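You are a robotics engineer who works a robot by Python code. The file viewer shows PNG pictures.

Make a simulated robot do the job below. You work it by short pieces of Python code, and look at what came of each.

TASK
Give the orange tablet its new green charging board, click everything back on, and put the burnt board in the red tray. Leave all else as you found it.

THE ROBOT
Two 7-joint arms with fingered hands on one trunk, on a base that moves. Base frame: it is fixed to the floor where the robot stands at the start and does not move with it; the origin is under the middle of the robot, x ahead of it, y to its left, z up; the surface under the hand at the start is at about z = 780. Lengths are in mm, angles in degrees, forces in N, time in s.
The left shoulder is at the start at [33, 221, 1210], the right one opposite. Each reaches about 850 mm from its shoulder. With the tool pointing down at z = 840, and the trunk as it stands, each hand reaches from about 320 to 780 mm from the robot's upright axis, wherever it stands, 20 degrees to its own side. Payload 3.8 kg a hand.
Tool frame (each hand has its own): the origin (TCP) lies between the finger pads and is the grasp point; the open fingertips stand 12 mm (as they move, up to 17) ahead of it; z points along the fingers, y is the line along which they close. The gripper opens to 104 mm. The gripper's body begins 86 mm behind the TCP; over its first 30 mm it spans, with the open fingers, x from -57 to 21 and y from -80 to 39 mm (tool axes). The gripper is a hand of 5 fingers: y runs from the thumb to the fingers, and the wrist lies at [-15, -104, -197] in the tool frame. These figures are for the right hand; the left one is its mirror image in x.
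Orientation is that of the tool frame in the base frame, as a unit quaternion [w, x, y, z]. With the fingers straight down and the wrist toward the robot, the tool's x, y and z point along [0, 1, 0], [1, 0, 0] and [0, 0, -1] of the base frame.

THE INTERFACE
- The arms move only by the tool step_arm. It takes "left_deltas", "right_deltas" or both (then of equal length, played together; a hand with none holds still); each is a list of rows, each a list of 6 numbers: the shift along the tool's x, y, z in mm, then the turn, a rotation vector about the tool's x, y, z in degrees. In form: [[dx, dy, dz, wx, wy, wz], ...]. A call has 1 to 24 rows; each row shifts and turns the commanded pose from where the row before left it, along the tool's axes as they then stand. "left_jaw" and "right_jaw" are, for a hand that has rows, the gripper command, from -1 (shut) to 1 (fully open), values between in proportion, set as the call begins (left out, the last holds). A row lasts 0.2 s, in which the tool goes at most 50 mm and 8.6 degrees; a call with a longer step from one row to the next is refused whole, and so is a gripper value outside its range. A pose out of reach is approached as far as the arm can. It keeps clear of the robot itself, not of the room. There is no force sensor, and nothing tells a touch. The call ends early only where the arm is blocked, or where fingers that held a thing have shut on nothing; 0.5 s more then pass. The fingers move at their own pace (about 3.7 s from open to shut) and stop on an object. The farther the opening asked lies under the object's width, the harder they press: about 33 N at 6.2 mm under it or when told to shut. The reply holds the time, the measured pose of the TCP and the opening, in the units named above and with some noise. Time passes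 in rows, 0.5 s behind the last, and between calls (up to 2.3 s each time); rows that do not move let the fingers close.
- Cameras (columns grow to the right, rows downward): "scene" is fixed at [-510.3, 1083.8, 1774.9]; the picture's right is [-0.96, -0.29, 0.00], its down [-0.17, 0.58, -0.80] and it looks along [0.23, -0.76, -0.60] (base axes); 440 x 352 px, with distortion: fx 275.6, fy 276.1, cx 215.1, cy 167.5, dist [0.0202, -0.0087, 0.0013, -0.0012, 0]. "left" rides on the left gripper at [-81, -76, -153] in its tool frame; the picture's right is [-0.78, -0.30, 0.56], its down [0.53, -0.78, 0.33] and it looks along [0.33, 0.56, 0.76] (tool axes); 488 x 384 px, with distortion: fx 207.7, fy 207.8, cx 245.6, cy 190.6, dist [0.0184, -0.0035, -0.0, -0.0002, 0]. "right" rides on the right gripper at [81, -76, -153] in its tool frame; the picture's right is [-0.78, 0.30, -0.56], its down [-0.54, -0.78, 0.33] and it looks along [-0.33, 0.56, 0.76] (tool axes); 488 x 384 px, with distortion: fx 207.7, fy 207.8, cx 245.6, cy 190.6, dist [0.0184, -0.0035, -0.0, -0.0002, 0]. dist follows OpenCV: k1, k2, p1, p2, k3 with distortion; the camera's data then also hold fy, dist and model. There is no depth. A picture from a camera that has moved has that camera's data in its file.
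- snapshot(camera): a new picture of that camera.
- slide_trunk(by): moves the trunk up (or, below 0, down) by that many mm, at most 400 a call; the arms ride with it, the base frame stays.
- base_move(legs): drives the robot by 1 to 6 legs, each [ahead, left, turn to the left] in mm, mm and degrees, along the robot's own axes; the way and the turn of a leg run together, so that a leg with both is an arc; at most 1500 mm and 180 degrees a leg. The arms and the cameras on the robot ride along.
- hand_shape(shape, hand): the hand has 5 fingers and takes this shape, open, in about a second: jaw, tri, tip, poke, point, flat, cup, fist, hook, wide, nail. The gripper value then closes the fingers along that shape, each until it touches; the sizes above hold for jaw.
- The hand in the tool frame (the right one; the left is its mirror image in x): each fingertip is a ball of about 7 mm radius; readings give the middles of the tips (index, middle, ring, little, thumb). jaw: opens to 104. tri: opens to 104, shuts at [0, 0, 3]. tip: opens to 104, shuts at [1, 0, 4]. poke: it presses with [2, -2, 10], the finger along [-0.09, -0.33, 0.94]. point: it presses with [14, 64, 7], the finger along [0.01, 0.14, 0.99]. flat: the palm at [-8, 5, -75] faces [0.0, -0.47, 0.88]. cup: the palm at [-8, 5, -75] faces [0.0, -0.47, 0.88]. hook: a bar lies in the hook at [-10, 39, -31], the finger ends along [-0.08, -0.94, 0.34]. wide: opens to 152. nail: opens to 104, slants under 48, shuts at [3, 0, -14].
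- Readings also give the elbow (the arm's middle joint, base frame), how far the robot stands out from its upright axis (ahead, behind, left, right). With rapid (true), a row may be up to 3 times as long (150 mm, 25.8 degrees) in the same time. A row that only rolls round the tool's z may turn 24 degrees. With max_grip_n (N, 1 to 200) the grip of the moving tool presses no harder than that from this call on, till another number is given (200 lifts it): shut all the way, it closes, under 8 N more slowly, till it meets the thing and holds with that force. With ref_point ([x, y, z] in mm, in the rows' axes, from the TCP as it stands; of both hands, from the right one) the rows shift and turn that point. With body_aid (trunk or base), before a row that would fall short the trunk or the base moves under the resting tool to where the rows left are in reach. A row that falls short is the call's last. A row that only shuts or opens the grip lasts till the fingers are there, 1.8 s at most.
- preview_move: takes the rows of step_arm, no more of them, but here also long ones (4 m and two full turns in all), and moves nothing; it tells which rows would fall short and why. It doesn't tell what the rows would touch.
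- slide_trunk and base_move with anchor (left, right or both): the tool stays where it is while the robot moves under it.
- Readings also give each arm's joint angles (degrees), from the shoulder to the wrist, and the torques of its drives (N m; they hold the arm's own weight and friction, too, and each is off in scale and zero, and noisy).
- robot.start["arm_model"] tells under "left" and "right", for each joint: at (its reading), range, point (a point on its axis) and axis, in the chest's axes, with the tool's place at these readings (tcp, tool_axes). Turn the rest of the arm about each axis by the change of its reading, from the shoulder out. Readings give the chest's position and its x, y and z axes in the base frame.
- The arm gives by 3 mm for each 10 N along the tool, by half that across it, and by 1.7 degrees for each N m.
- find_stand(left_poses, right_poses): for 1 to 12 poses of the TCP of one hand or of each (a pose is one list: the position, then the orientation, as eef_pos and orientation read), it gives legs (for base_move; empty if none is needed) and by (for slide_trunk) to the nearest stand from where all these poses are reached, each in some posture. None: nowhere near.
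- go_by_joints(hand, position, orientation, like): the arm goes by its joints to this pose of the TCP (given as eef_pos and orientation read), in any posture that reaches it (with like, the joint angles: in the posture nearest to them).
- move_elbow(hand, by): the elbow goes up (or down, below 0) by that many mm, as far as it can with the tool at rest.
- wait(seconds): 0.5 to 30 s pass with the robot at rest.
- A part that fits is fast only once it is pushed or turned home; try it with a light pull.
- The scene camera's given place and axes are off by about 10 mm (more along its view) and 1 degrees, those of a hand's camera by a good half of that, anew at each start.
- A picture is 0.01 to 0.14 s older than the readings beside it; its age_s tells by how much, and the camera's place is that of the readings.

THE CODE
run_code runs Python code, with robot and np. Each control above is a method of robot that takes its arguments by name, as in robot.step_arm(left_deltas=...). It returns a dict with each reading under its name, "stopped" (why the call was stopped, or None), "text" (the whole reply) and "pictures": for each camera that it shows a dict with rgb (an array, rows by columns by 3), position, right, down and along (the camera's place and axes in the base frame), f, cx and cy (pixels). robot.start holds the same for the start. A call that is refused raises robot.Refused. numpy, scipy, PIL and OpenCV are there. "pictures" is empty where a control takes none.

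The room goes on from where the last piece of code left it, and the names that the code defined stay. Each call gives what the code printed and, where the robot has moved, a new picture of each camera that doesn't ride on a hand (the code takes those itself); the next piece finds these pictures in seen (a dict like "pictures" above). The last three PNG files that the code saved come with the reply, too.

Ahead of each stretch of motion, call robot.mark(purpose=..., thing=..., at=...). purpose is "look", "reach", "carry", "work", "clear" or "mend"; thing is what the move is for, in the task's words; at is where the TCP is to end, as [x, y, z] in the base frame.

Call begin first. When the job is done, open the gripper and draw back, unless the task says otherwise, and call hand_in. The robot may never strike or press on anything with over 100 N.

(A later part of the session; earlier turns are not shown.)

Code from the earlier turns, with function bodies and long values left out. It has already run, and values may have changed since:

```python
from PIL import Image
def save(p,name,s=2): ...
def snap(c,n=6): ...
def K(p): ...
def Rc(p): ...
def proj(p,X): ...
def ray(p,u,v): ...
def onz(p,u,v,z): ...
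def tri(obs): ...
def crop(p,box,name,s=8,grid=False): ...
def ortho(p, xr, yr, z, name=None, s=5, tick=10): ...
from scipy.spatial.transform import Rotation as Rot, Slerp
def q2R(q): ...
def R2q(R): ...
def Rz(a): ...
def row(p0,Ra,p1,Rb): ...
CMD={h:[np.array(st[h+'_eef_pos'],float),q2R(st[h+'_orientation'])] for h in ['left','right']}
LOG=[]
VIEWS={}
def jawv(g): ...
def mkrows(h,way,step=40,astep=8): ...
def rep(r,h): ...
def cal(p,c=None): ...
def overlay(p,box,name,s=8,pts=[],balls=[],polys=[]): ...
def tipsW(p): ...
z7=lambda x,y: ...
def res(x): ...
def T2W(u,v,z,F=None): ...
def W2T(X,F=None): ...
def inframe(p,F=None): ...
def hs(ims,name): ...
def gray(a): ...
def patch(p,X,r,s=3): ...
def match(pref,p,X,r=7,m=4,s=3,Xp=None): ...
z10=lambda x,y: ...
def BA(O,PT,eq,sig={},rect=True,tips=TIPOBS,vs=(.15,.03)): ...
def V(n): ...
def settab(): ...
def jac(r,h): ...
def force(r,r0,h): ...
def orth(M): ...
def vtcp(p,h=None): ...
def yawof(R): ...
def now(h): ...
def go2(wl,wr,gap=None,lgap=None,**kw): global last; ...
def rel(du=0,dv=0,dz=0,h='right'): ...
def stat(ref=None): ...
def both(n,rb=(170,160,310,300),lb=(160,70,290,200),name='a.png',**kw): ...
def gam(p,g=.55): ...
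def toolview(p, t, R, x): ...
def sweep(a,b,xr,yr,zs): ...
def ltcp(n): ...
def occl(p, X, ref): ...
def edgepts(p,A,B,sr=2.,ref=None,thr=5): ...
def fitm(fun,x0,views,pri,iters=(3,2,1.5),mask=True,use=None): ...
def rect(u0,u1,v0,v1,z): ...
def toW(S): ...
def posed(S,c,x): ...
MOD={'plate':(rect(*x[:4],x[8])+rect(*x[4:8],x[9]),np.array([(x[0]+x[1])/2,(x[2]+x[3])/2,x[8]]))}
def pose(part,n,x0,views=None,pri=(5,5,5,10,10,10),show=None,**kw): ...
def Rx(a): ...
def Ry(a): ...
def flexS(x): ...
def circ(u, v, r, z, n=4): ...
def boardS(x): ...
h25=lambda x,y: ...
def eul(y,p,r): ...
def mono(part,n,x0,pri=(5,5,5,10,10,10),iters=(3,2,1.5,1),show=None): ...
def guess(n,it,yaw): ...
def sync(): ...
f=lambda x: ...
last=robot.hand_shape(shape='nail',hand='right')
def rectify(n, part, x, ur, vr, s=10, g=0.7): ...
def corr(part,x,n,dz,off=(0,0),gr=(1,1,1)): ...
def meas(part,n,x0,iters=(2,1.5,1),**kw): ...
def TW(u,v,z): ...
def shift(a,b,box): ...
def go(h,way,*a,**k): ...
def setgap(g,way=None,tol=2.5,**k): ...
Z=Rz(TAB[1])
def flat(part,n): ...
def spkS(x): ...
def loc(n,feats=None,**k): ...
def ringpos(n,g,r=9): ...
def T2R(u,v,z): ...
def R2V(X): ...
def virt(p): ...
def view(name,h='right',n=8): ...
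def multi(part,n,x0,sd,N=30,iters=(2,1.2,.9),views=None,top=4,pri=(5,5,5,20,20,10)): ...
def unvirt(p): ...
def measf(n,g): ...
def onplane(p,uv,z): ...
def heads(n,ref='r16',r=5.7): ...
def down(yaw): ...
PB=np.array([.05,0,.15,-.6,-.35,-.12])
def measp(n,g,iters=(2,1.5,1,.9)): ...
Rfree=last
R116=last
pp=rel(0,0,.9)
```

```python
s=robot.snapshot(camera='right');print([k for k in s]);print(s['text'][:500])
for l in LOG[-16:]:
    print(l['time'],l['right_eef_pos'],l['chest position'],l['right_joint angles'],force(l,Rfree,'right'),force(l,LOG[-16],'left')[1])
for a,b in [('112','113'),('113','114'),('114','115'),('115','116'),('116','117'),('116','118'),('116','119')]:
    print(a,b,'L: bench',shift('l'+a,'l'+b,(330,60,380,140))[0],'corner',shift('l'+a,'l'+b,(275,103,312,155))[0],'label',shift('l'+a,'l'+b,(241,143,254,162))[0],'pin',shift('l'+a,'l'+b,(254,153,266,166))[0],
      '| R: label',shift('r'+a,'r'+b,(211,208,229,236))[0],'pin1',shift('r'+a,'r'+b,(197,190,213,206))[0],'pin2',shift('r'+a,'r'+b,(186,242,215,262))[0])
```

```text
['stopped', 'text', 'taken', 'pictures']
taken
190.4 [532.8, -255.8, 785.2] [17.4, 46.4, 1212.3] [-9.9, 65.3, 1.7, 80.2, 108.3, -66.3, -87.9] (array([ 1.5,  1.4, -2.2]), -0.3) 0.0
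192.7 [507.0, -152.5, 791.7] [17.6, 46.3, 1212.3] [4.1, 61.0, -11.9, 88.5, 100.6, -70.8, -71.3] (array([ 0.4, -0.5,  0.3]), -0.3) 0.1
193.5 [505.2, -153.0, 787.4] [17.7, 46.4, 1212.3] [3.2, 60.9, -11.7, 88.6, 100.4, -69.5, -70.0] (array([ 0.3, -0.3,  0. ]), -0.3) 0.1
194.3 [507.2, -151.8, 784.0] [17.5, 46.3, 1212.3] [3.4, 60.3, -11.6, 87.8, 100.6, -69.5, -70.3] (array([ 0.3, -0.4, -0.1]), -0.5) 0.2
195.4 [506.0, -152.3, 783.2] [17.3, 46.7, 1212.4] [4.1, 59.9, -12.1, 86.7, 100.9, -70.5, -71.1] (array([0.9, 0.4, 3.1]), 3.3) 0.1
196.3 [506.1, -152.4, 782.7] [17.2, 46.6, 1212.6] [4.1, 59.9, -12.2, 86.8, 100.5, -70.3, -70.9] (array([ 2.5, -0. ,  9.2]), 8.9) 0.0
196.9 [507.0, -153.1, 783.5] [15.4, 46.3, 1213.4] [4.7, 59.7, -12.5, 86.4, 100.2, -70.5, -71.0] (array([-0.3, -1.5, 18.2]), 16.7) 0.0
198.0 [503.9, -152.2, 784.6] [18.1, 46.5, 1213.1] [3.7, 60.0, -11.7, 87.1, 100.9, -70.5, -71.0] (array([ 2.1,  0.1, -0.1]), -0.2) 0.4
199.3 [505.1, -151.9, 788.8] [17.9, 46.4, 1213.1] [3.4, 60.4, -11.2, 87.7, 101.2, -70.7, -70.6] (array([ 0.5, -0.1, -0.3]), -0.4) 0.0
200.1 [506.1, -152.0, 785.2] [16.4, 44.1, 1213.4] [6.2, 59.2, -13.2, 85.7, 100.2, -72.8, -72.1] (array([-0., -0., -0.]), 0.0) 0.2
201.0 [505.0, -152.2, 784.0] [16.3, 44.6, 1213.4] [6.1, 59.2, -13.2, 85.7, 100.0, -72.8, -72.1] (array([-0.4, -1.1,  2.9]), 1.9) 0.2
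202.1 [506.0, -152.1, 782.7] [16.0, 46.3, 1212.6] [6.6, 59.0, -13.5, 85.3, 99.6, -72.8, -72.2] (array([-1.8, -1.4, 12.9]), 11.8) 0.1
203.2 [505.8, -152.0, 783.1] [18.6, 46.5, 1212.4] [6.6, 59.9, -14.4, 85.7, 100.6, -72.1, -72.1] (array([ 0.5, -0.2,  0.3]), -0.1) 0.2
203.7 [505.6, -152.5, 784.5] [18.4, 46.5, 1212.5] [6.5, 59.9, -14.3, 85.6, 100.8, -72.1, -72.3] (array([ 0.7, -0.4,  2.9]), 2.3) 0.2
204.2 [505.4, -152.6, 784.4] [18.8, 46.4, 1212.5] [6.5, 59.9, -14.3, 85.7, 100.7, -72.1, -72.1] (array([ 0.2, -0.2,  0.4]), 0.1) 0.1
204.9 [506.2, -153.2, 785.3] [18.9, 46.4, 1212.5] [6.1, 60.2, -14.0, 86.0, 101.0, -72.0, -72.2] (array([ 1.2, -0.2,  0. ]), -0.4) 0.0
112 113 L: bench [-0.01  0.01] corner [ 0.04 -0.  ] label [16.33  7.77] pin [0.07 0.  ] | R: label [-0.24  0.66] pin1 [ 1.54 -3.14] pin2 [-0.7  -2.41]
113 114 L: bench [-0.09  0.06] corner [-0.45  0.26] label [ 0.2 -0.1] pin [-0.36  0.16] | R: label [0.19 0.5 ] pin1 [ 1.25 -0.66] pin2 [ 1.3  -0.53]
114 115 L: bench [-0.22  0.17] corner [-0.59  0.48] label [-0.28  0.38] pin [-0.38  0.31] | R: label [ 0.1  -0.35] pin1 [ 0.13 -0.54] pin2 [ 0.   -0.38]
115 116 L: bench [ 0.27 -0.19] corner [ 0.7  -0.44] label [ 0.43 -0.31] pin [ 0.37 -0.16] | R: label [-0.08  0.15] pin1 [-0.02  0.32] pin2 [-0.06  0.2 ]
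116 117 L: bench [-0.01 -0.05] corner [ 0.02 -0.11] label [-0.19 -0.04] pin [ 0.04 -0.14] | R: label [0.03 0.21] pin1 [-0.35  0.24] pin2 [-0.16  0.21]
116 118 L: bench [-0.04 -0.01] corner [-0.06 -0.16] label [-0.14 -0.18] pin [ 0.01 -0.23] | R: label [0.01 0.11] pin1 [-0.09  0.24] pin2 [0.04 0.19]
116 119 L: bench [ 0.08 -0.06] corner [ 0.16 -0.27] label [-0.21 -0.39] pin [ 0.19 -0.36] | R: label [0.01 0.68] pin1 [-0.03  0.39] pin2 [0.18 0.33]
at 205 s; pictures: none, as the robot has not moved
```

```python
pp=rel(0,0,1.0)
go('right',[(pp,None,.5)]);stat()
x=measp('120',np.r_[MOD['plate'][1]+[0,0,.6],-1,-.3,.8])
def cmpv(a,b):
    f=lambda h,bx:(shift(h+a,h+b,bx) or [None])[0]
    print(a,b,'L: bench',f('l',(330,60,380,140)),'corner',f('l',(275,103,312,155)),'label',f('l',(241,143,254,162)),'pin',f('l',(254,153,266,166)),'| R: label',f('r',(211,208,229,236)),'pin1',f('r',(197,190,213,206)),'pin2',f('r',(186,242,215,262)))
cmpv('116','120');cmpv('119','120')
```

```text
right t 205.5 pos [506.2, -153.2, 785.5] err [-0.9  0.  -0.4] rot [-0.3 -0.1 -0.1] gap 25.1 tq [8.38, 11.14, 8.84, 2.83, 0.77, -0.15, 0.01] 
  T [ 20.3  -84.63 786.14] yaw 92.15 F (array([ 1.3,  0.8, -1.4]), -0.8) tips [1.1, 20.1, -12.6] [1.9, -23.4, -13.7]
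r120 shift [-0.46  1.46 -1.12] rot [ 0.11 -0.19  0.03] {'t2': 0.1, 't3': 0.2, 'yn': 0.1, 'yf': 1.6, 'ynt': 0.3, 'nlc': 0.1, 'ring': 0.1, 'p1': 0.1, 'p2': 0.1, 'n2b': 0.2, 'nrcb': 0.1}
l120 shift [ 0.59  1.97 -0.97] rot [0.08 0.13 0.08] {'t1': 0.1, 't2': 0.1, 't3': 0.1, 'yn': 0.1}
[ 21.55 -82.29 785.19] [ 24.82 -84.72 785.91]
  flat r120 [-0.31  0.1 ] 0.15 0.07
plate 120 pose [ 24.5  -84.04 795.44   0.04  -0.91   1.15] sd [0.04 0.06 0.08 0.26 0.2  0.15] 0.1 185 | off home [-0.41 -0.23  1.28] | in tool [ -1.06  -1.57 -10.65]
116 120 L: bench [ 0.02 -0.05] corner [ 0.12 -0.26] label [-0.25 -0.91] pin [-0.   -0.28] | R: label [0.06 0.66] pin1 [0.19 0.88] pin2 [0.47 0.66]
119 120 L: bench [-0.05  0.01] corner [-0.08  0.03] label [-0.07 -0.55] pin [-0.25  0.11] | R: label [0.03 0.02] pin1 [0.22 0.5 ] pin2 [0.28 0.38]
at 205 s; pictures: scene, b.png, a.png
```

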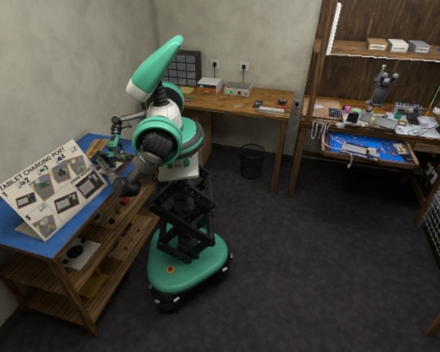

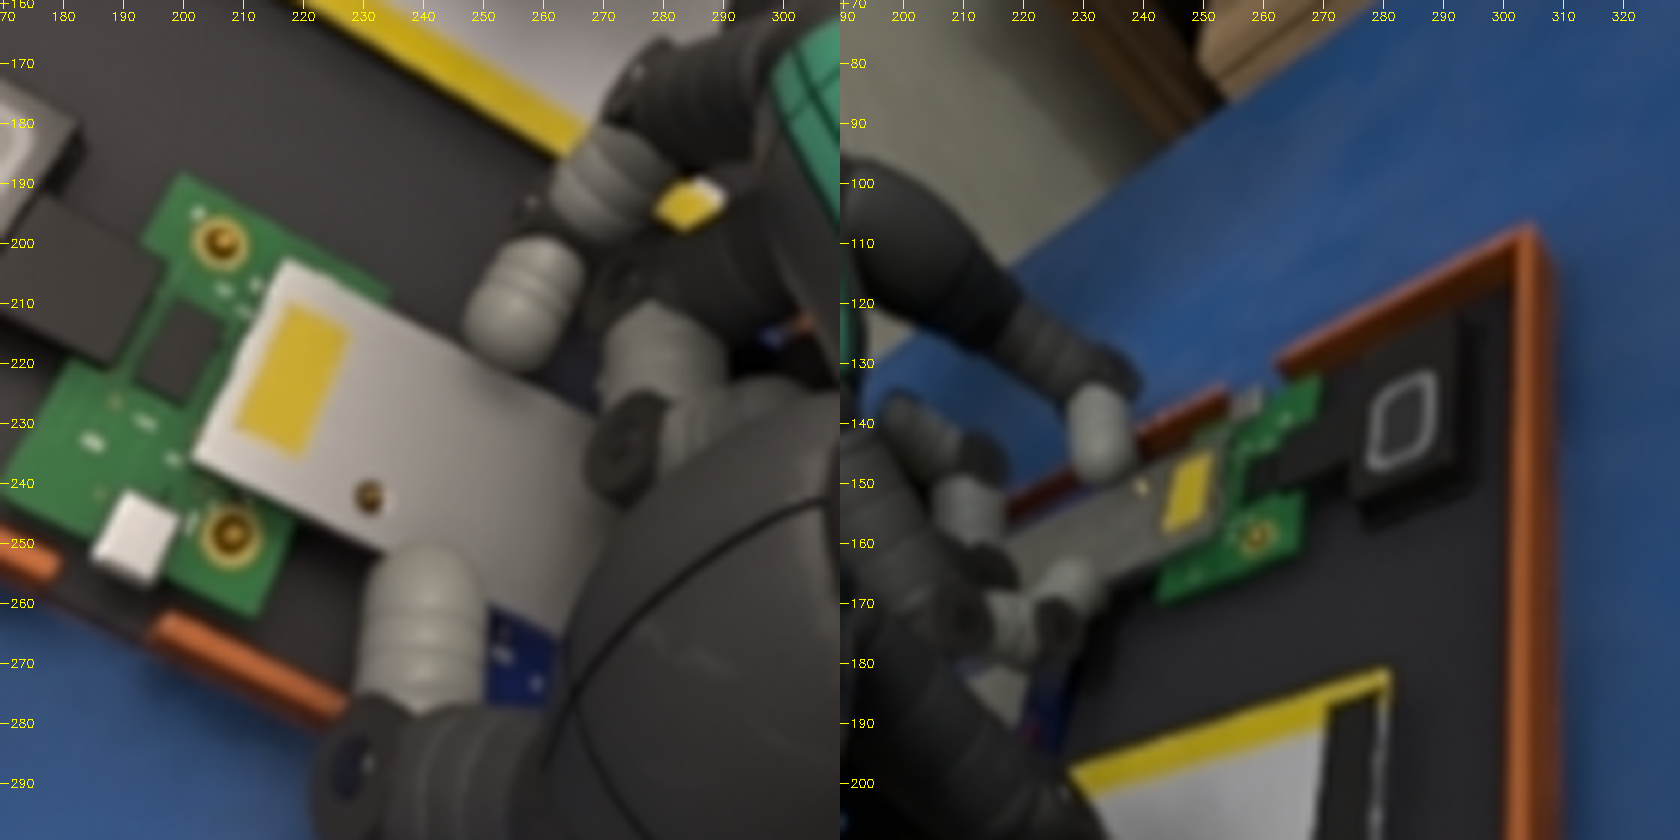

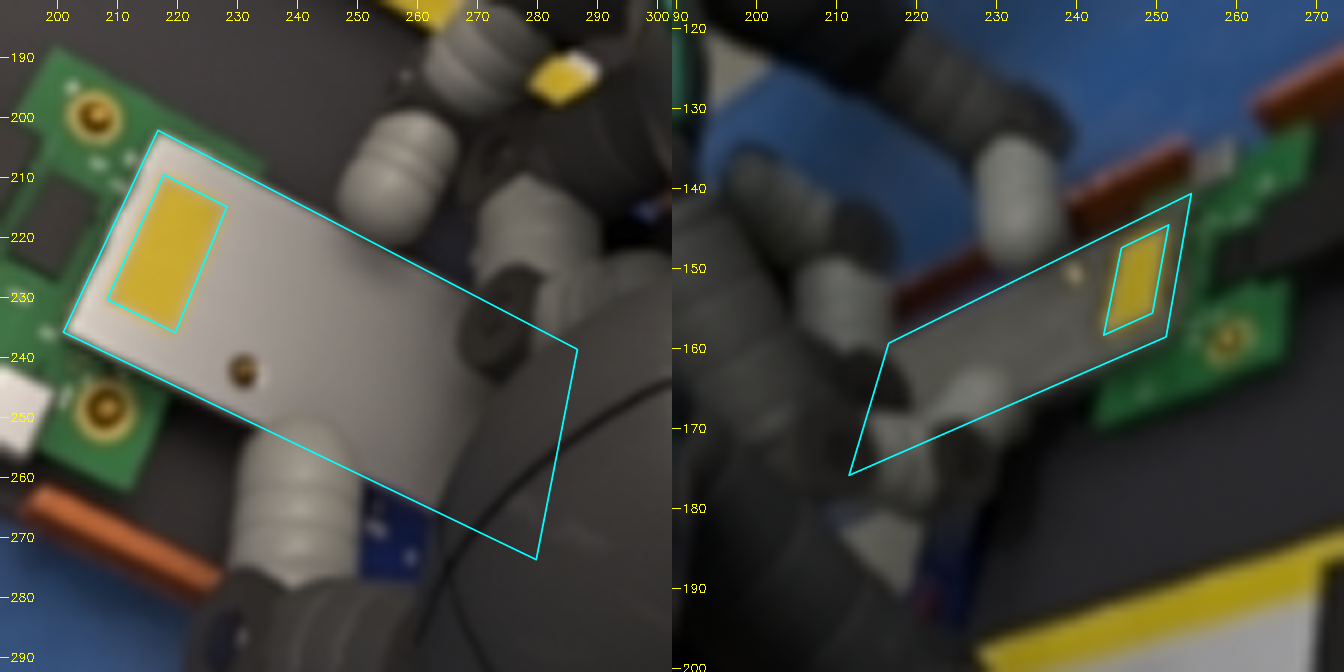

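```python
for l in LOG:
    if 173<l['time']<182 or 150<l['time']<164: print(l['time'],W2T(l['right_eef_pos']),l['right_finger_gap'],l['right_joint torques'],force(l,[m for m in LOG if abs(m['time']-(176.1 if l['time']>170 else 150.1))<.05][0],'right'))
import glob,os
print(sorted(glob.glob('*.png')))
names=['r33','r34','r35','r36','r37','r43','r47','l0','l36','l43','r74','r0']
ims=[VIEWS[n]['rgb'] for n in names]
Image.fromarray(np.vstack([np.hstack(ims[i:i+4]) for i in (0,4,8)])).save('a.png')
```

```text
150.1 [-50.24 -86.45 786.4 ] 38.1 [4.09, 7.48, 8.58, 3.25, 0.62, 0.41, -0.01] (array([-0., -0., -0.]), 0.0)
150.9 [-49.52 -86.7  784.9 ] 38.1 [5.12, 7.19, 8.03, 3.02, 0.54, 0.4, -0.04] (array([-0.2, -0.1,  0.9]), 0.7)
151.4 [-49.56 -87.6  782.6 ] 38.2 [2.92, 7.14, 6.97, 2.23, 0.12, 0.08, -0.05] (array([0.4, 0.8, 4.9]), 6.2)
152.0 [-51.32 -86.72 780.9 ] 40.4 [1.77, 7.05, 4.3, 1.89, 0.11, -0.28, 0.03] (array([ 2. , -0.6, 10.1]), 10.0)
153.1 [-50.64 -84.97 783.3 ] 43.7 [3.91, 7.59, 7.81, 2.34, 0.25, 0.11, -0.1] (array([0.3, 1.6, 2. ]), 4.2)
154.0 [-50.32 -85.25 793.2 ] 44.3 [3.91, 7.61, 8.2, 3.63, 0.71, 0.4, 0.01] (array([ 0.3, -0.8,  0.4]), -0.4)
156.0 [-52.25 -84.88 790.2 ] 18.6 [3.58, 7.23, 8.28, 3.67, 0.61, 0.36, -0.05] (array([ 0.2, -0.4,  0.8]), 0.4)
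157.6 [-52.01 -80.95 780.4 ] 15.6 [-2.02, 6.14, 2.32, -2.15, -1.37, -1.14, -0.34] (array([ 3.1,  3.1, 19.3]), 23.8)
158.9 [-51.83 -85.05 789.7 ] 18.1 [4.56, 8.13, 7.47, 3.32, 0.62, 0.24, 0.04] (array([ 0.8, -0.4,  1. ]), 0.7)
160.1 [-51.34 -84.92 788.3 ] 47.0 [4.66, 8.12, 7.84, 3.35, 0.58, 0.26, 0.05] (array([0.6, 0.3, 0.1]), 0.7)
160.8 [-50.25 -87.75 783.2 ] 46.8 [4.04, 8.29, 7.45, 2.73, 0.27, 0.4, -0.02] (array([-0.5,  0.2,  3.1]), 3.2)
162.1 [-52.03 -86.67 782.8 ] 40.4 [3.43, 6.87, 7.46, 2.95, 0.45, -0.1, 0.02] (array([1.7, 1.1, 1.6]), 3.7)
162.9 [-52.02 -86.77 783.1 ] 40.2 [4.87, 7.93, 8.48, 3.41, 0.57, 0.24, -0.01] (array([ 0.5,  1. , -1.3]), 0.3)
163.5 [-51.24 -84.91 784.7 ] 34.8 [3.8, 8.39, 8.39, 3.19, 0.47, 0.05, -0.02] (array([ 1. ,  1.9, -1. ]), 2.0)
173.1 [ 31.56 -86.67 792.7 ] 4.6 [7.94, 9.5, 9.16, 2.77, 0.51, 0.26, -0.01] (array([-1.2,  0.4, -0.3]), -0.2)
174.4 [ 27.16 -85.37 785.5 ] 5.1 [7.3, 9.65, 8.73, 3.35, 0.59, 0.29, -0.02] (array([-1. , -0.3,  0.4]), -0.1)
175.3 [ 28.35 -83.58 785.8 ] 5.2 [7.78, 10.14, 8.78, 3.06, 0.56, 0.27, 0.01] (array([-1. ,  0.4, -0.2]), 0.1)
176.1 [ 25.09 -82.9  784.9 ] 5.2 [7.55, 9.86, 8.29, 2.95, 0.68, 0.09, 0.08] (array([-0., -0., -0.]), 0.0)
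176.8 [ 25.99 -82.74 784.5 ] 5.3 [6.7, 9.91, 7.62, 2.24, 0.23, 0.07, -0.07] (array([-0.3,  0.9,  2.6]), 3.5)
177.5 [ 25.93 -83.44 781.6 ] 6.7 [4.49, 9.35, 5.87, 1.24, -0.37, 0.17, -0.16] (array([-0.7,  0.4,  8.6]), 8.9)
178.5 [ 25.62 -84.77 783.6 ] 5.3 [7.38, 10.76, 9.19, 3.63, 0.78, 0.22, 0.03] (array([-0.6,  0.4, -1.6]), -1.3)
179.0 [ 26.65 -83.7  783.  ] 5.3 [8.2, 11.39, 9.71, 3.7, 1.01, 0.14, -0.01] (array([-0.4,  0.9, -3.9]), -3.0)
179.7 [ 26.86 -83.78 782.6 ] 7.3 [7.8, 10.32, 9.1, 3.16, 0.92, 0.17, -0.07] (array([-0.5,  0. , -1.7]), -1.7)
180.4 [ 26.85 -83.68 782.8 ] 20.5 [7.45, 10.51, 8.84, 3.16, 0.71, 0.12, 0.02] (array([-0.3,  0.6, -1.1]), -0.5)
181.3 [ 23.45 -85.31 793.4 ] 20.5 [7.64, 11.01, 8.97, 3.4, 0.8, 0.05, 0.04] (array([ 0. ,  0.9, -2.1]), -1.3)
['a.png', 'b.png', 'c.png', 'left.png', 'right.png', 'scene.png']
at 205 s; pictures: a.png
```

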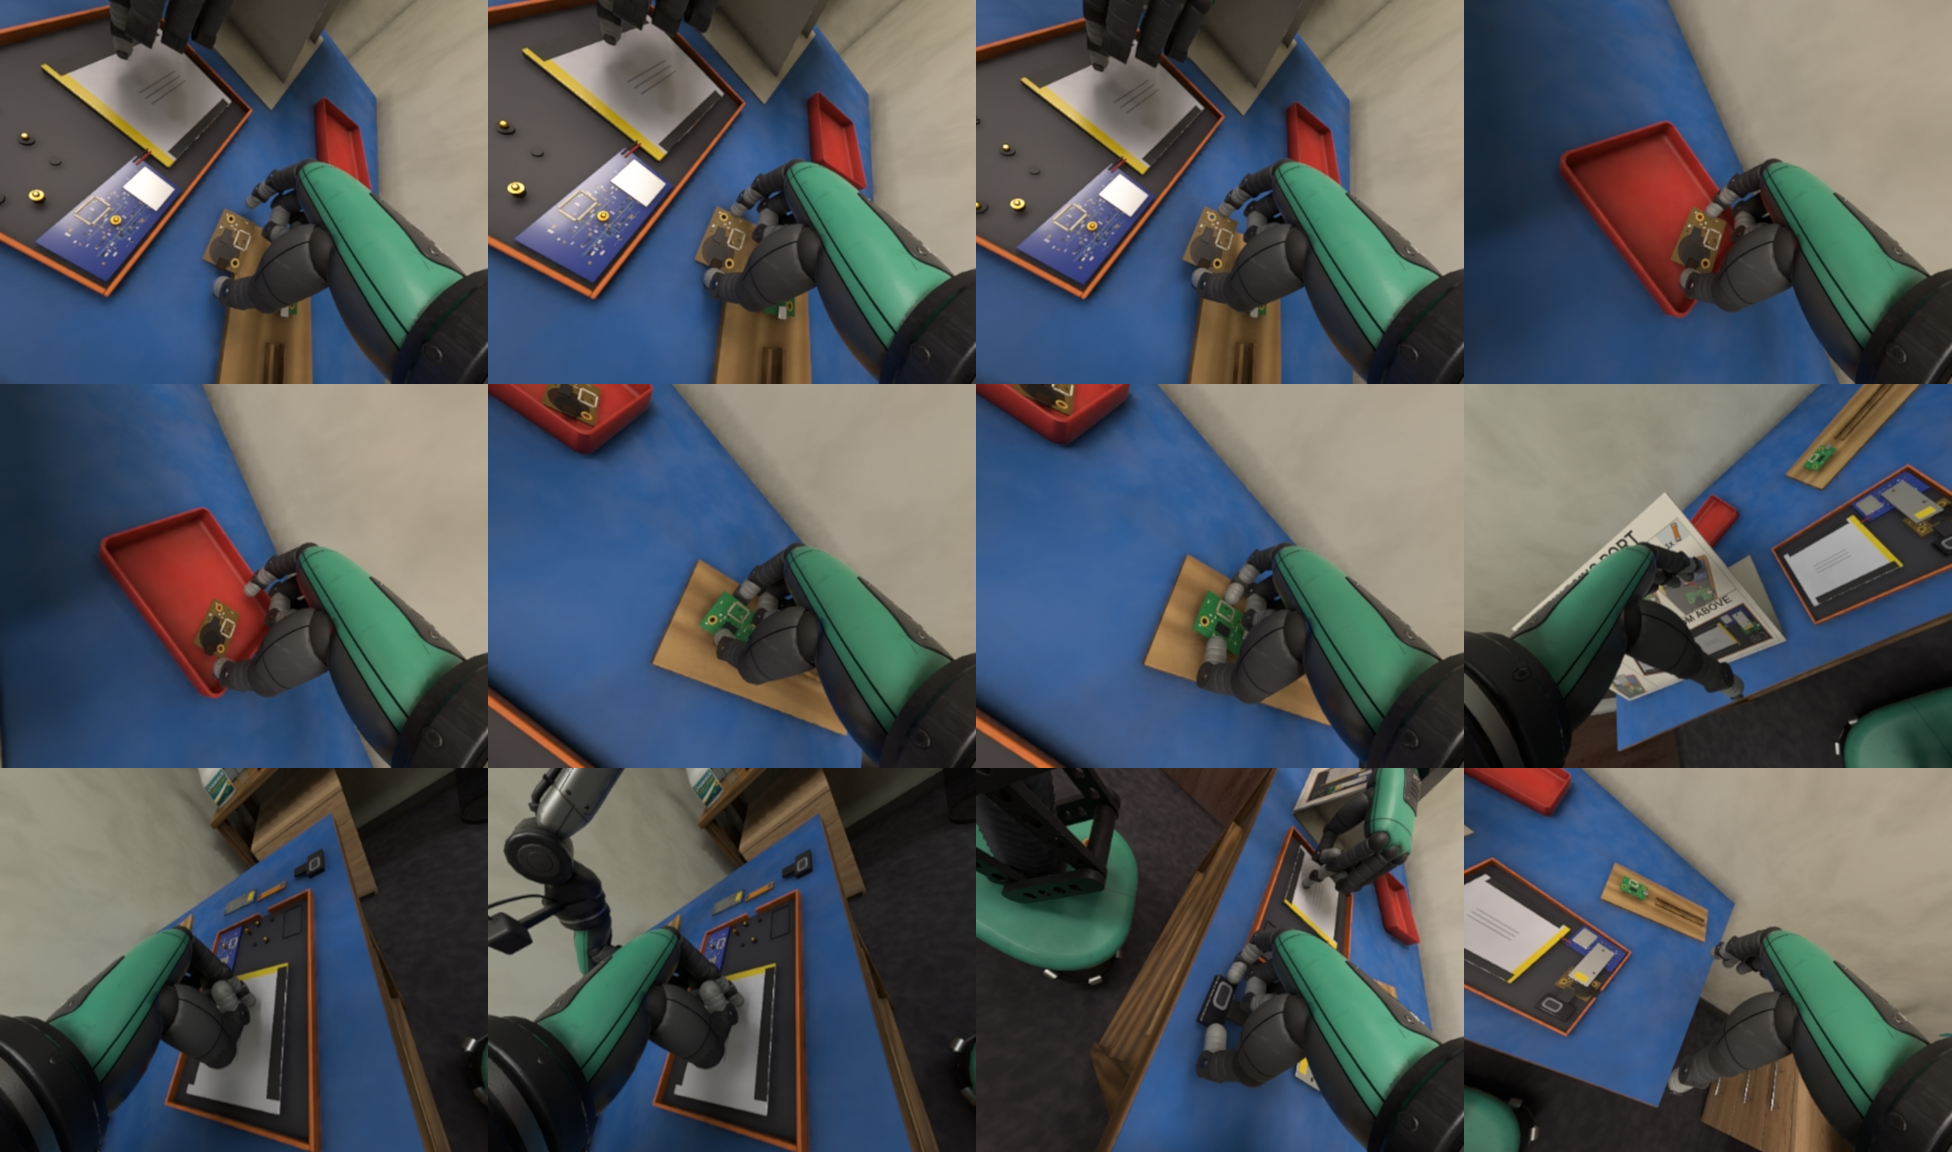

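```python
robot.mark(purpose='work',thing='cover plate',at=[float(a) for a in T2R(22,-82.5,783.6)])
P120=CMD['right'][0].copy()
R_=Z@Rot.from_rotvec([-.4,.6,-.3],degrees=True).as_matrix()@Z.T@CMD['right'][1]
go('right',[(P120+[0,0,6],None,6),(P120+[0,0,30],R_,9),(P120+[0,0,31],None),(P120+[0,0,30],None),(P120+[0,0,12],None,9),(P120+[0,0,6],None,6),(P120+[0,0,6],None)]);Rfree=last;stat()
x=measp('121',lambda:guess('r121',(-.5,-1.5,-10.9),0),iters=(3,2,1.2,.9))
```

```text
right t 207.6 pos [505.5, -153.4, 789.8] err [-1.6 -0.2 -2.1] rot [-0.  -0.2  0.3] gap 25.1 tq [7.72, 11.22, 9.04, 3.3, 0.82, 0.07, -0.02] 
  T [ 21.05 -86.38 790.83] yaw 92.06 F (array([-0., -0., -0.]), 0.0) tips [1.1, 20.1, -12.6] [0.9, -23.1, -13.9]
r121 shift [-0.73  2.57  0.27] rot [ 0.04 -0.14  0.07] {'t2': 0.1, 't3': 0.1, 'yn': 0.1, 'yf': 1.2, 'ynt': 0.2, 'nlc': 0.1, 'ring': 0.1, 'p1': 0.0, 'p2': 0.1, 'n2b': 0.2, 'nrcb': 0.1}
l121 shift [ 0.61  2.05 -1.11] rot [0.05 0.15 0.12] {'t1': 0.1, 't2': 0.1, 't3': 0.1, 'yn': 0.3}
[ 21.81 -82.79 791.27] [ 24.82 -84.72 791.91]
  flat r121 [-0.29  0.12] 0.1 0.08
plate 121 pose [ 24.96 -84.49 801.19   0.63  -1.66   1.74] sd [0.04 0.06 0.08 0.25 0.19 0.15] 0.11 190 | off home [ 0.05 -0.67  7.03] | in tool [ -1.21  -1.55 -10.36]
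at 208 s; pictures: scene, b.png, a.png
```

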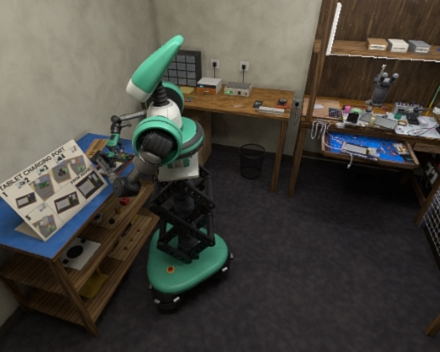

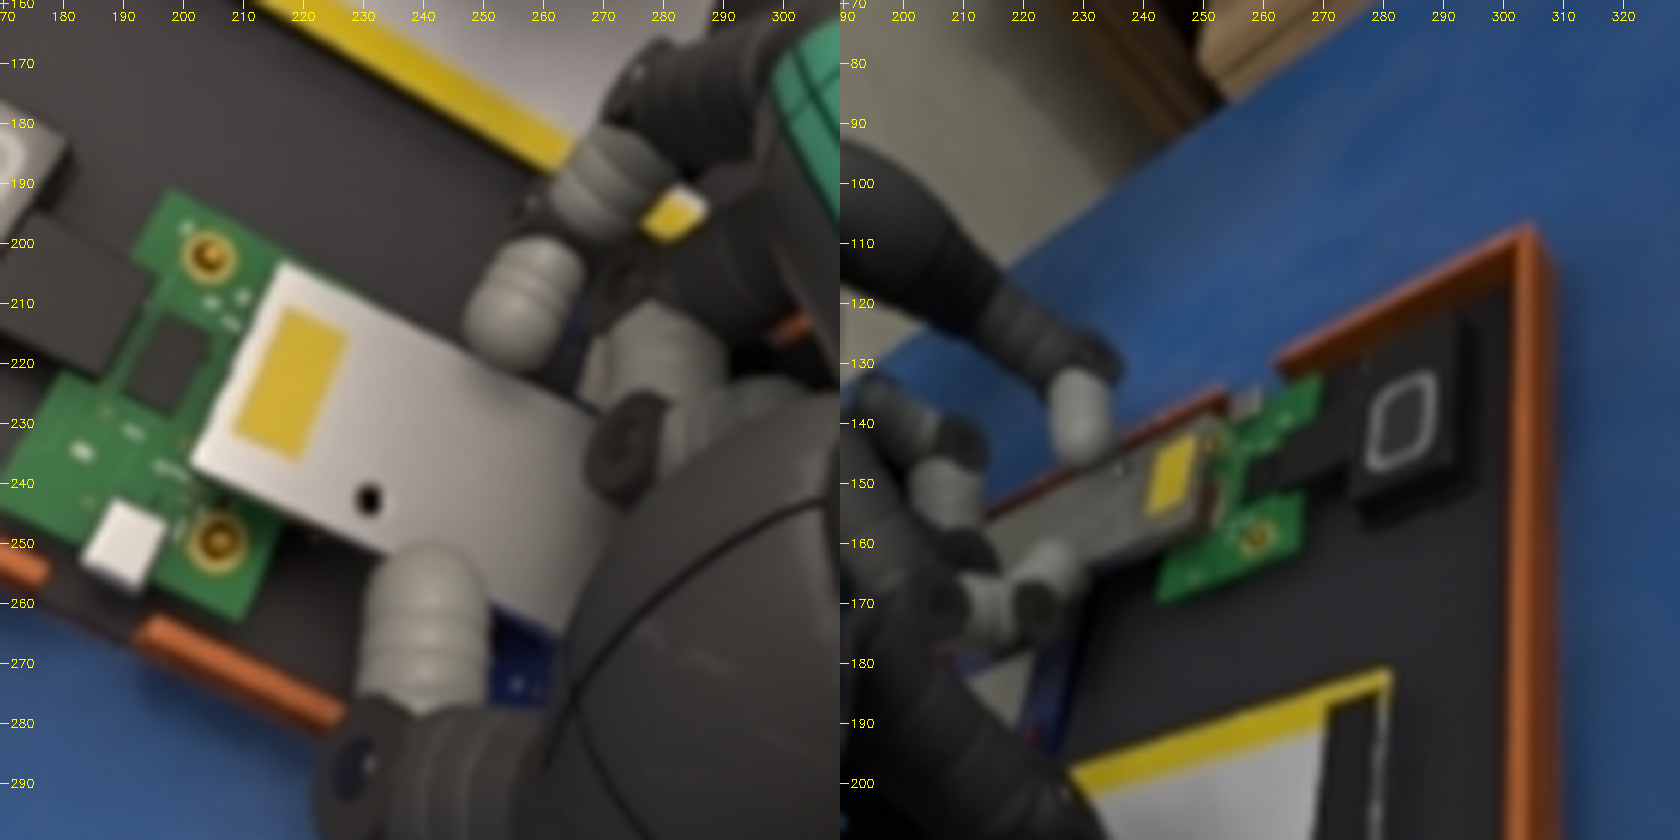

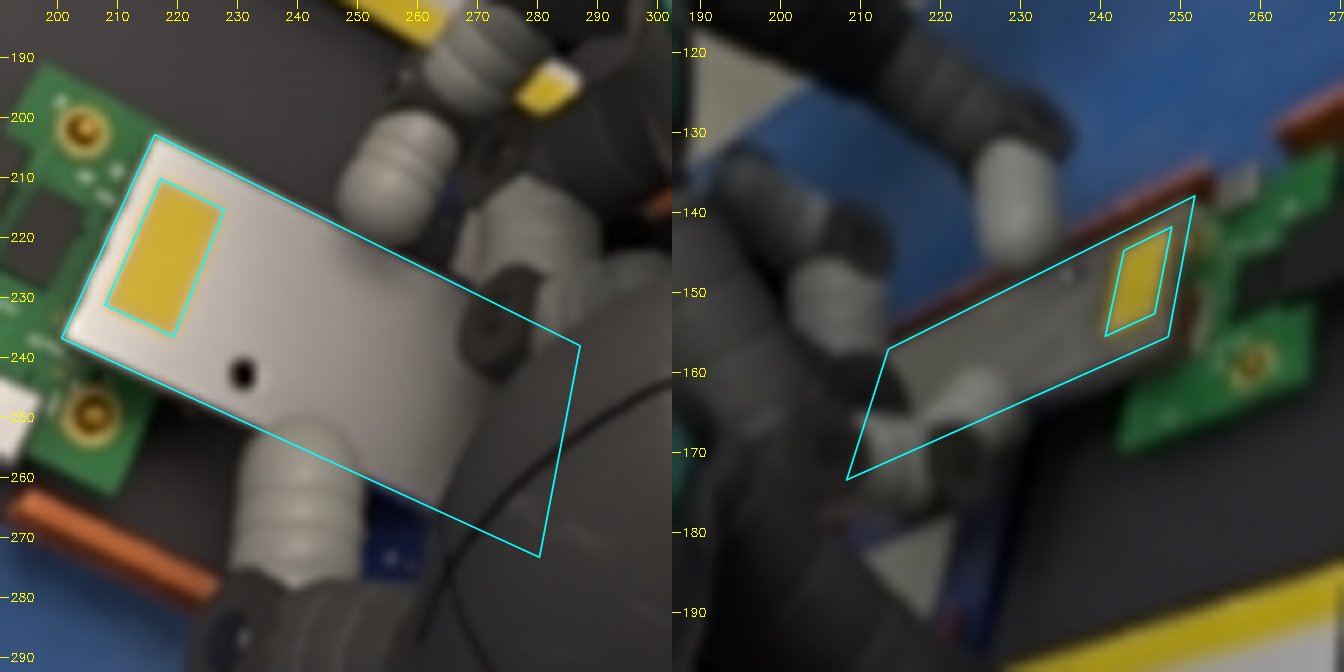

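```python
pp,R_=corr('plate',x-PB,'121',3.2,off=(0,-.1),gr=(.8,1,1))
go('right',[(pp+[0,0,1.5],R_,3),(pp,None),(pp,None)]);stat();Rfree=last
x=measp('122',lambda:guess('r122',(-1.2,-1.5,-10.4),0))
```

```text
right t 208.3 pos [505.1, -151.3, 787.3] err [-1.9  1.4 -1. ] rot [-0.  -0.4  0.1] gap 24.9 tq [7.99, 10.03, 8.94, 2.82, 0.81, 0.16, -0.04] 
  T [ 20.95 -84.97 788.42] yaw 90.07 F (array([-0.2, -0.7,  1.1]), 0.4) tips [3.3, 20.2, -12.6] [0.6, -21.8, -13.9]
r122 shift [-0.05  2.   -0.59] rot [-0.04 -0.07 -0.04] {'t2': 0.1, 't3': 0.0, 'yn': 0.2, 'yf': 0.0, 'ynt': 0.2, 'nlc': 0.1, 'ring': 0.2, 'p1': 0.0, 'p2': 0.0, 'n2b': 0.2, 'nrcb': 0.1}
l122 shift [ 0.61  2.07 -1.03] rot [0.08 0.13 0.1 ] {'t1': 0.1, 't2': 0.1, 't3': 0.1, 'yn': 0.1}
[ 22.03 -81.81 787.94] [ 24.66 -84.21 788.28]
  flat r122 [-0.34  0.15] 0.19 0.07
plate 122 pose [ 25.58 -83.28 797.96  -2.44  -1.07   2.42] sd [0.04 0.06 0.08 0.23 0.19 0.14] 0.1 191 | off home [0.67 0.53 3.8 ] | in tool [ -1.43  -1.38 -10.55]
at 208 s; pictures: scene, b.png, a.png
```

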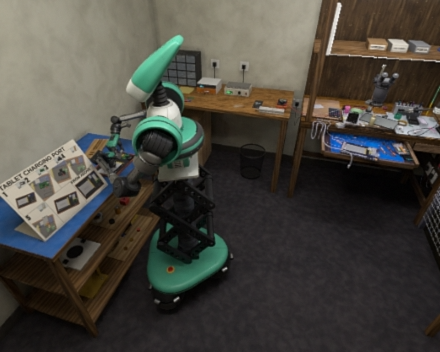

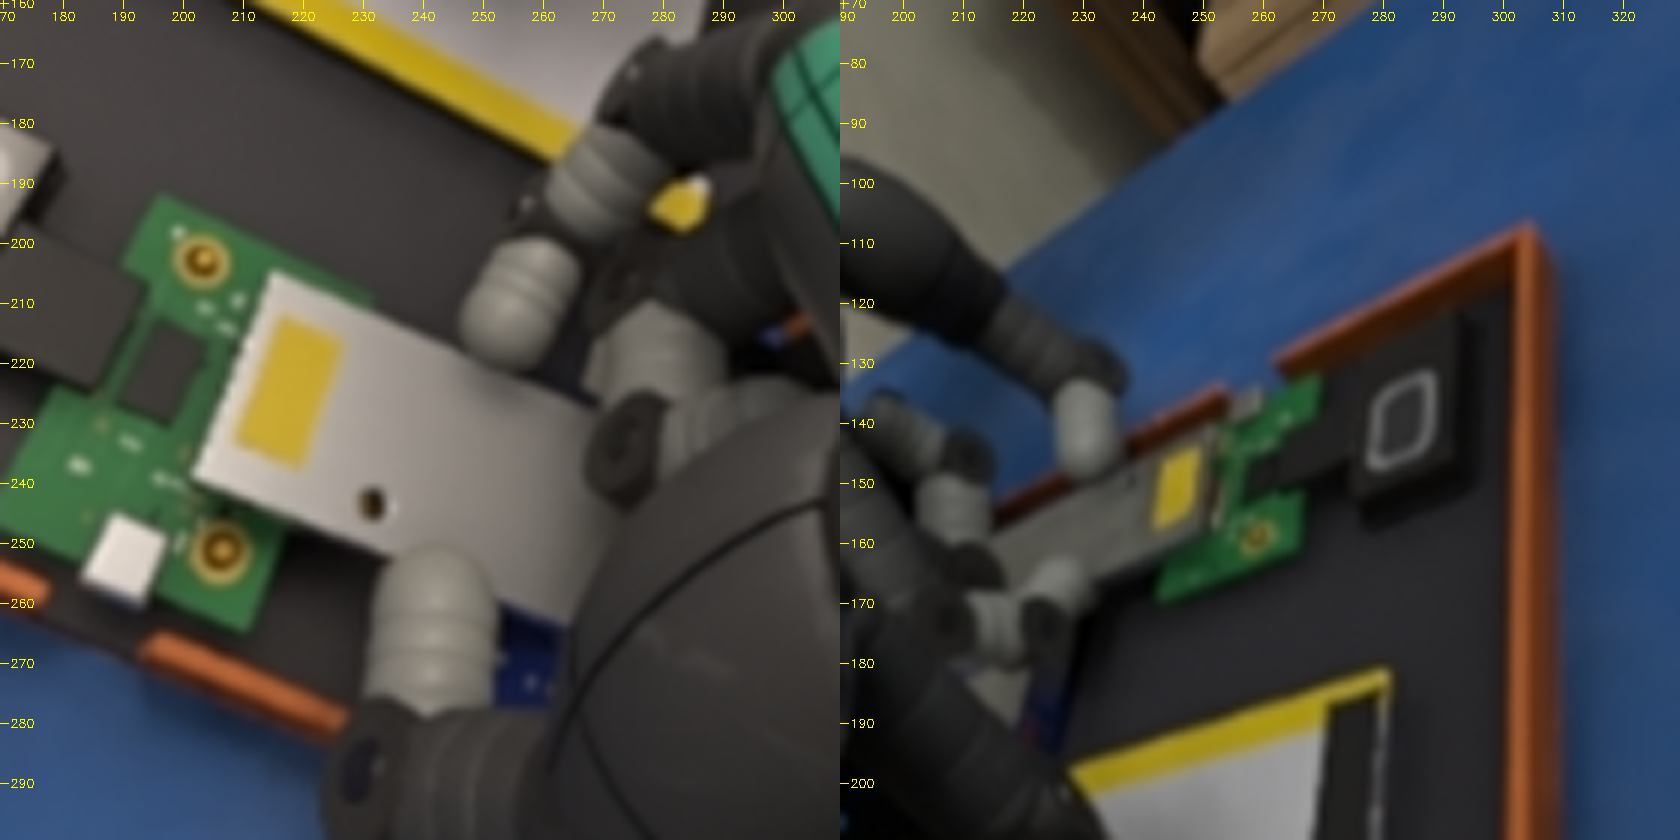

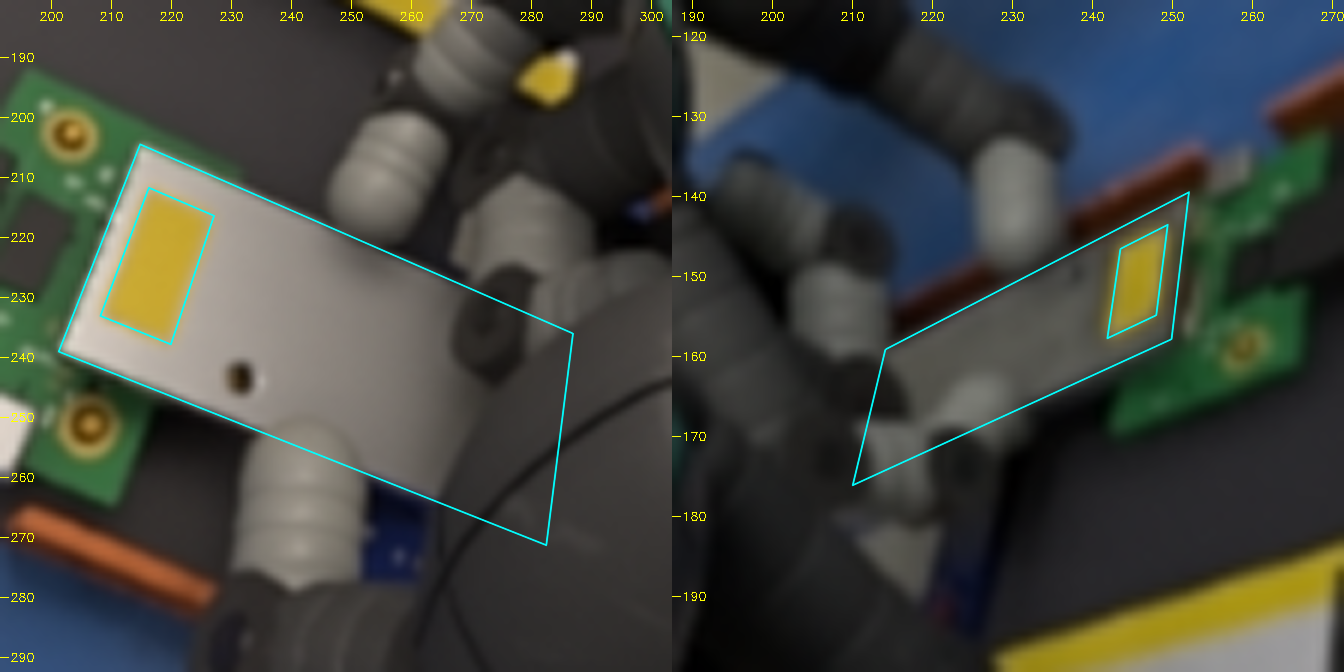

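```python
pp,R_=corr('plate',x-PB,'122',3.0,off=(.1,0),gr=(.7,.8,1))
go('right',[(pp,R_),(pp,None)],gap=15,max_grip_n=7);stat();Rfree=last
x=measp('123',lambda:guess('r123',(-1.4,-1.4,-10.5),0))
```

```text
right t 209.2 pos [504.7, -151.1, 787.8] err [-1.8  1.7  0.1] rot [-0.5 -0.1  0.1] gap 24.6 tq [8.09, 10.94, 8.93, 2.91, 0.8, 0.02, -0.01] 
  T [ 19.88 -85.23 788.27] yaw 87.57 F (array([ 0.4,  0.9, -1.1]), -0.3) tips [1.2, 20.2, -11.6] [1.7, -21.6, -14.2]
r123 shift [-0.04  2.33 -0.76] rot [ 0.03 -0.11 -0.03] {'t2': 0.1, 't3': 0.1, 'yn': 0.2, 'ynt': 0.3, 'nlc': 0.1, 'ring': 0.2, 'p1': 0.1, 'p2': 0.1, 'n2b': 0.2, 'nrcb': 0.1}
l123 shift [ 0.57  1.96 -1.01] rot [0.07 0.13 0.1 ] {'t1': 0.1, 't2': 0.1, 't3': 0.1, 'yn': 0.2}
[ 21.18 -81.92 787.61] [ 24.11 -84.37 787.7 ]
  flat r123 [-0.35  0.1 ] 0.12 0.08
plate 123 pose [ 24.43 -83.3  797.72  -2.95   0.04  -2.76] sd [0.04 0.06 0.08 0.23 0.18 0.15] 0.12 196 | off home [-0.48  0.52  3.57] | in tool [ -1.01  -1.   -10.61]
at 209 s; pictures: scene, b.png, a.png
```

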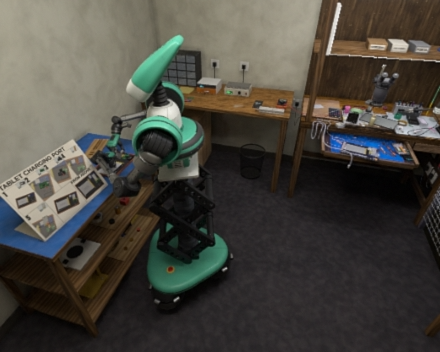

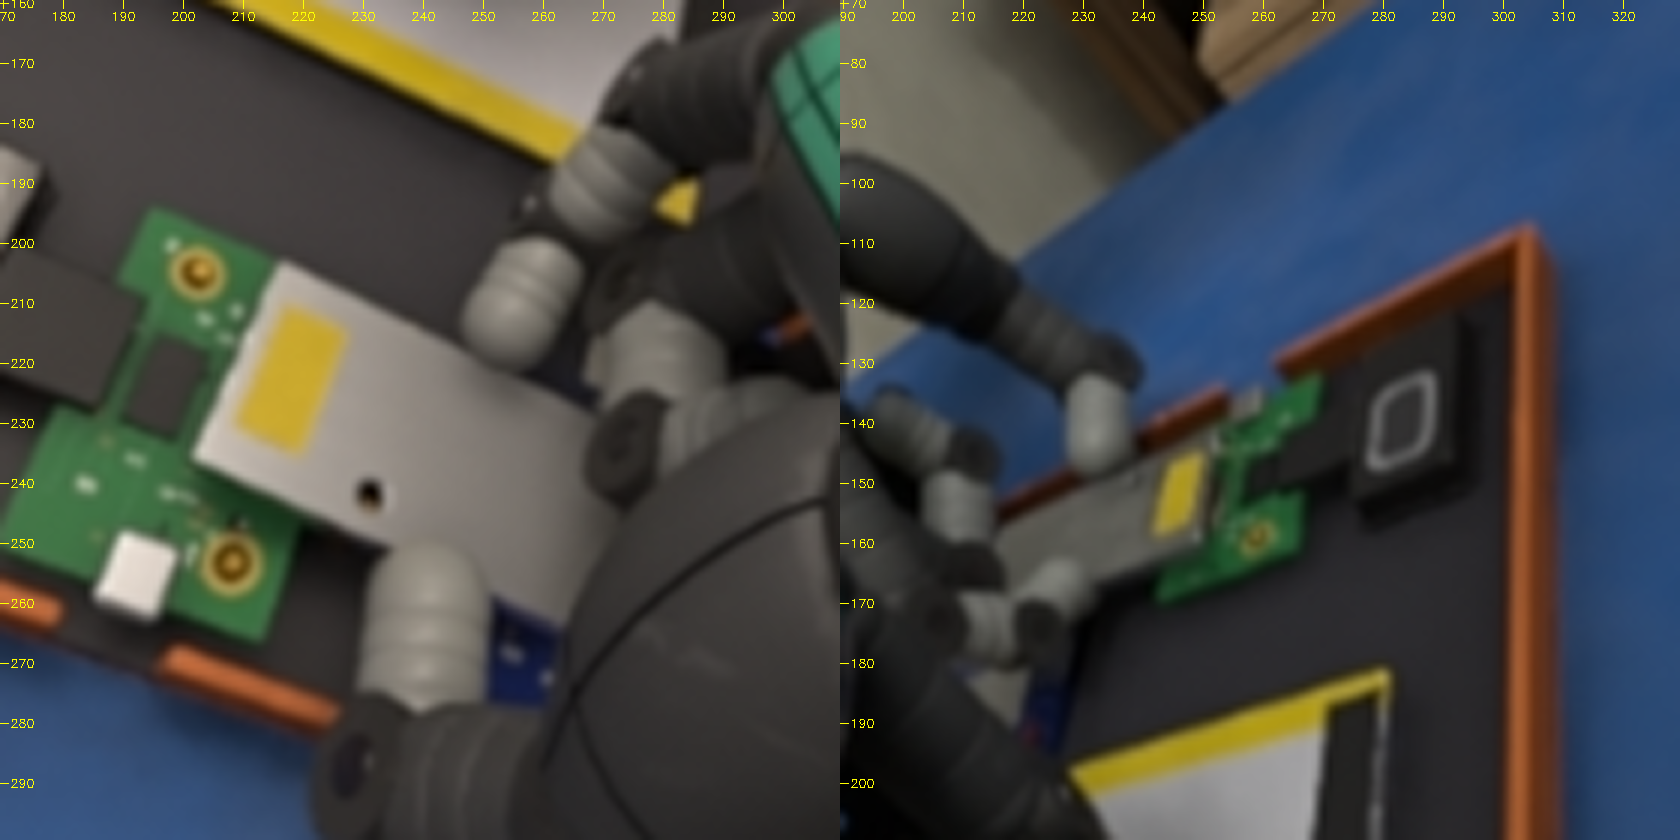

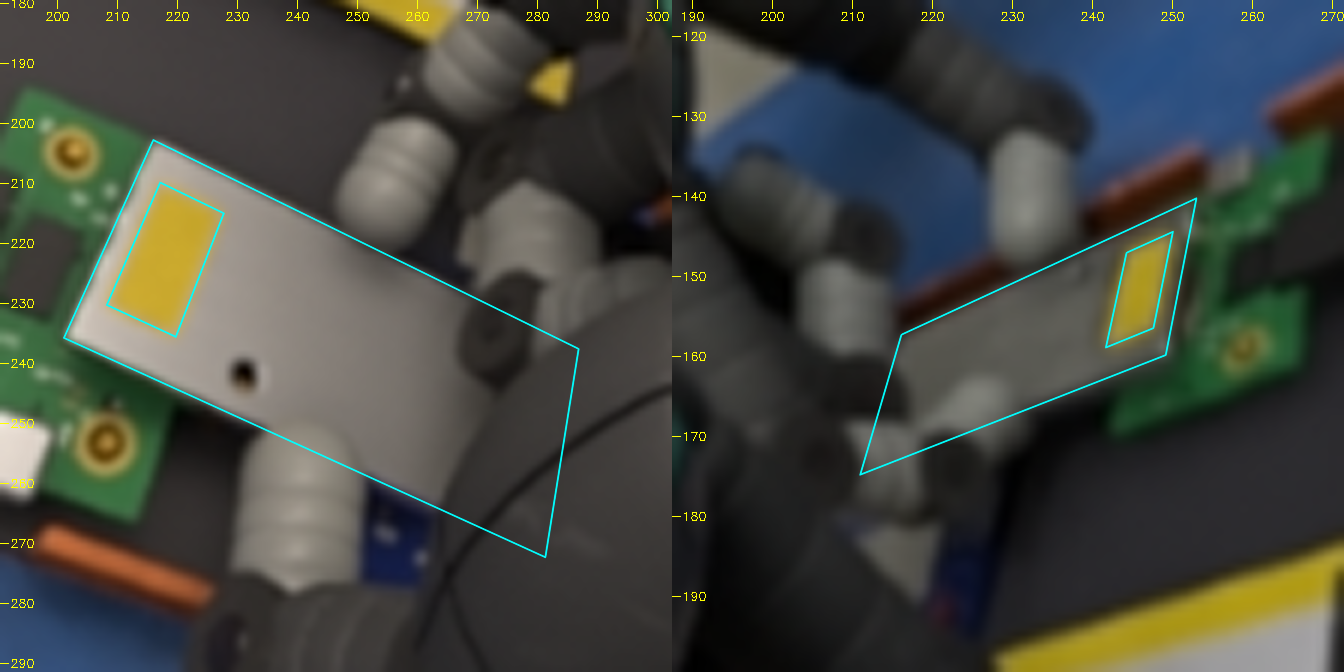

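```python
pp,R_=corr('plate',x-PB,'123',2.3,off=(0,0),gr=(.7,.8,.9))
go('right',[(pp+[0,0,.7],R_,.4),(pp,None),(pp,None)]);stat()
x=measp('124',lambda:guess('r124',(-1.1,-1.2,-10.6),0))
```

```text
right t 210.1 pos [505.6, -153.4, 787.2] err [-1.4 -0.2  0.6] rot [-0.1 -0.  -0. ] gap 24.7 tq [8.6, 10.4, 8.6, 2.94, 0.78, -0.09, 0.02] 
  T [ 22.01 -85.76 788.4 ] yaw 89.89 F (array([ 0.5, -0.1,  0.2]), 0.0) tips [1.2, 20.2, -11.6] [1.7, -21.6, -14.2]
r124 shift [-1.33  1.17 -0.91] rot [-0.07 -0.12  0.02] {'t2': 0.1, 't3': 0.1, 'yn': 0.2, 'yf': 0.6, 'ynt': 0.2, 'nlc': 0.2, 'p1': 0.1, 'p2': 0.1, 'n2b': 0.1, 'nrcb': 0.1}
l124 shift [ 0.58  2.   -1.12] rot [0.07 0.13 0.11] {'t1': 0.1, 't2': 0.1, 't3': 0.1, 'yn': 0.2}
[ 21.95 -83.3  787.72] [ 24.63 -84.74 786.61]
  flat r124 [-0.37  0.2 ] 0.15 0.08
plate 124 pose [ 25.35 -84.9  797.78  -1.33  -0.55  -0.08] sd [0.04 0.06 0.08 0.21 0.18 0.15] 0.1 192 | off home [ 0.44 -1.09  3.62] | in tool [ -1.15  -0.99 -10.63]
at 210 s; pictures: scene, b.png, a.png
```

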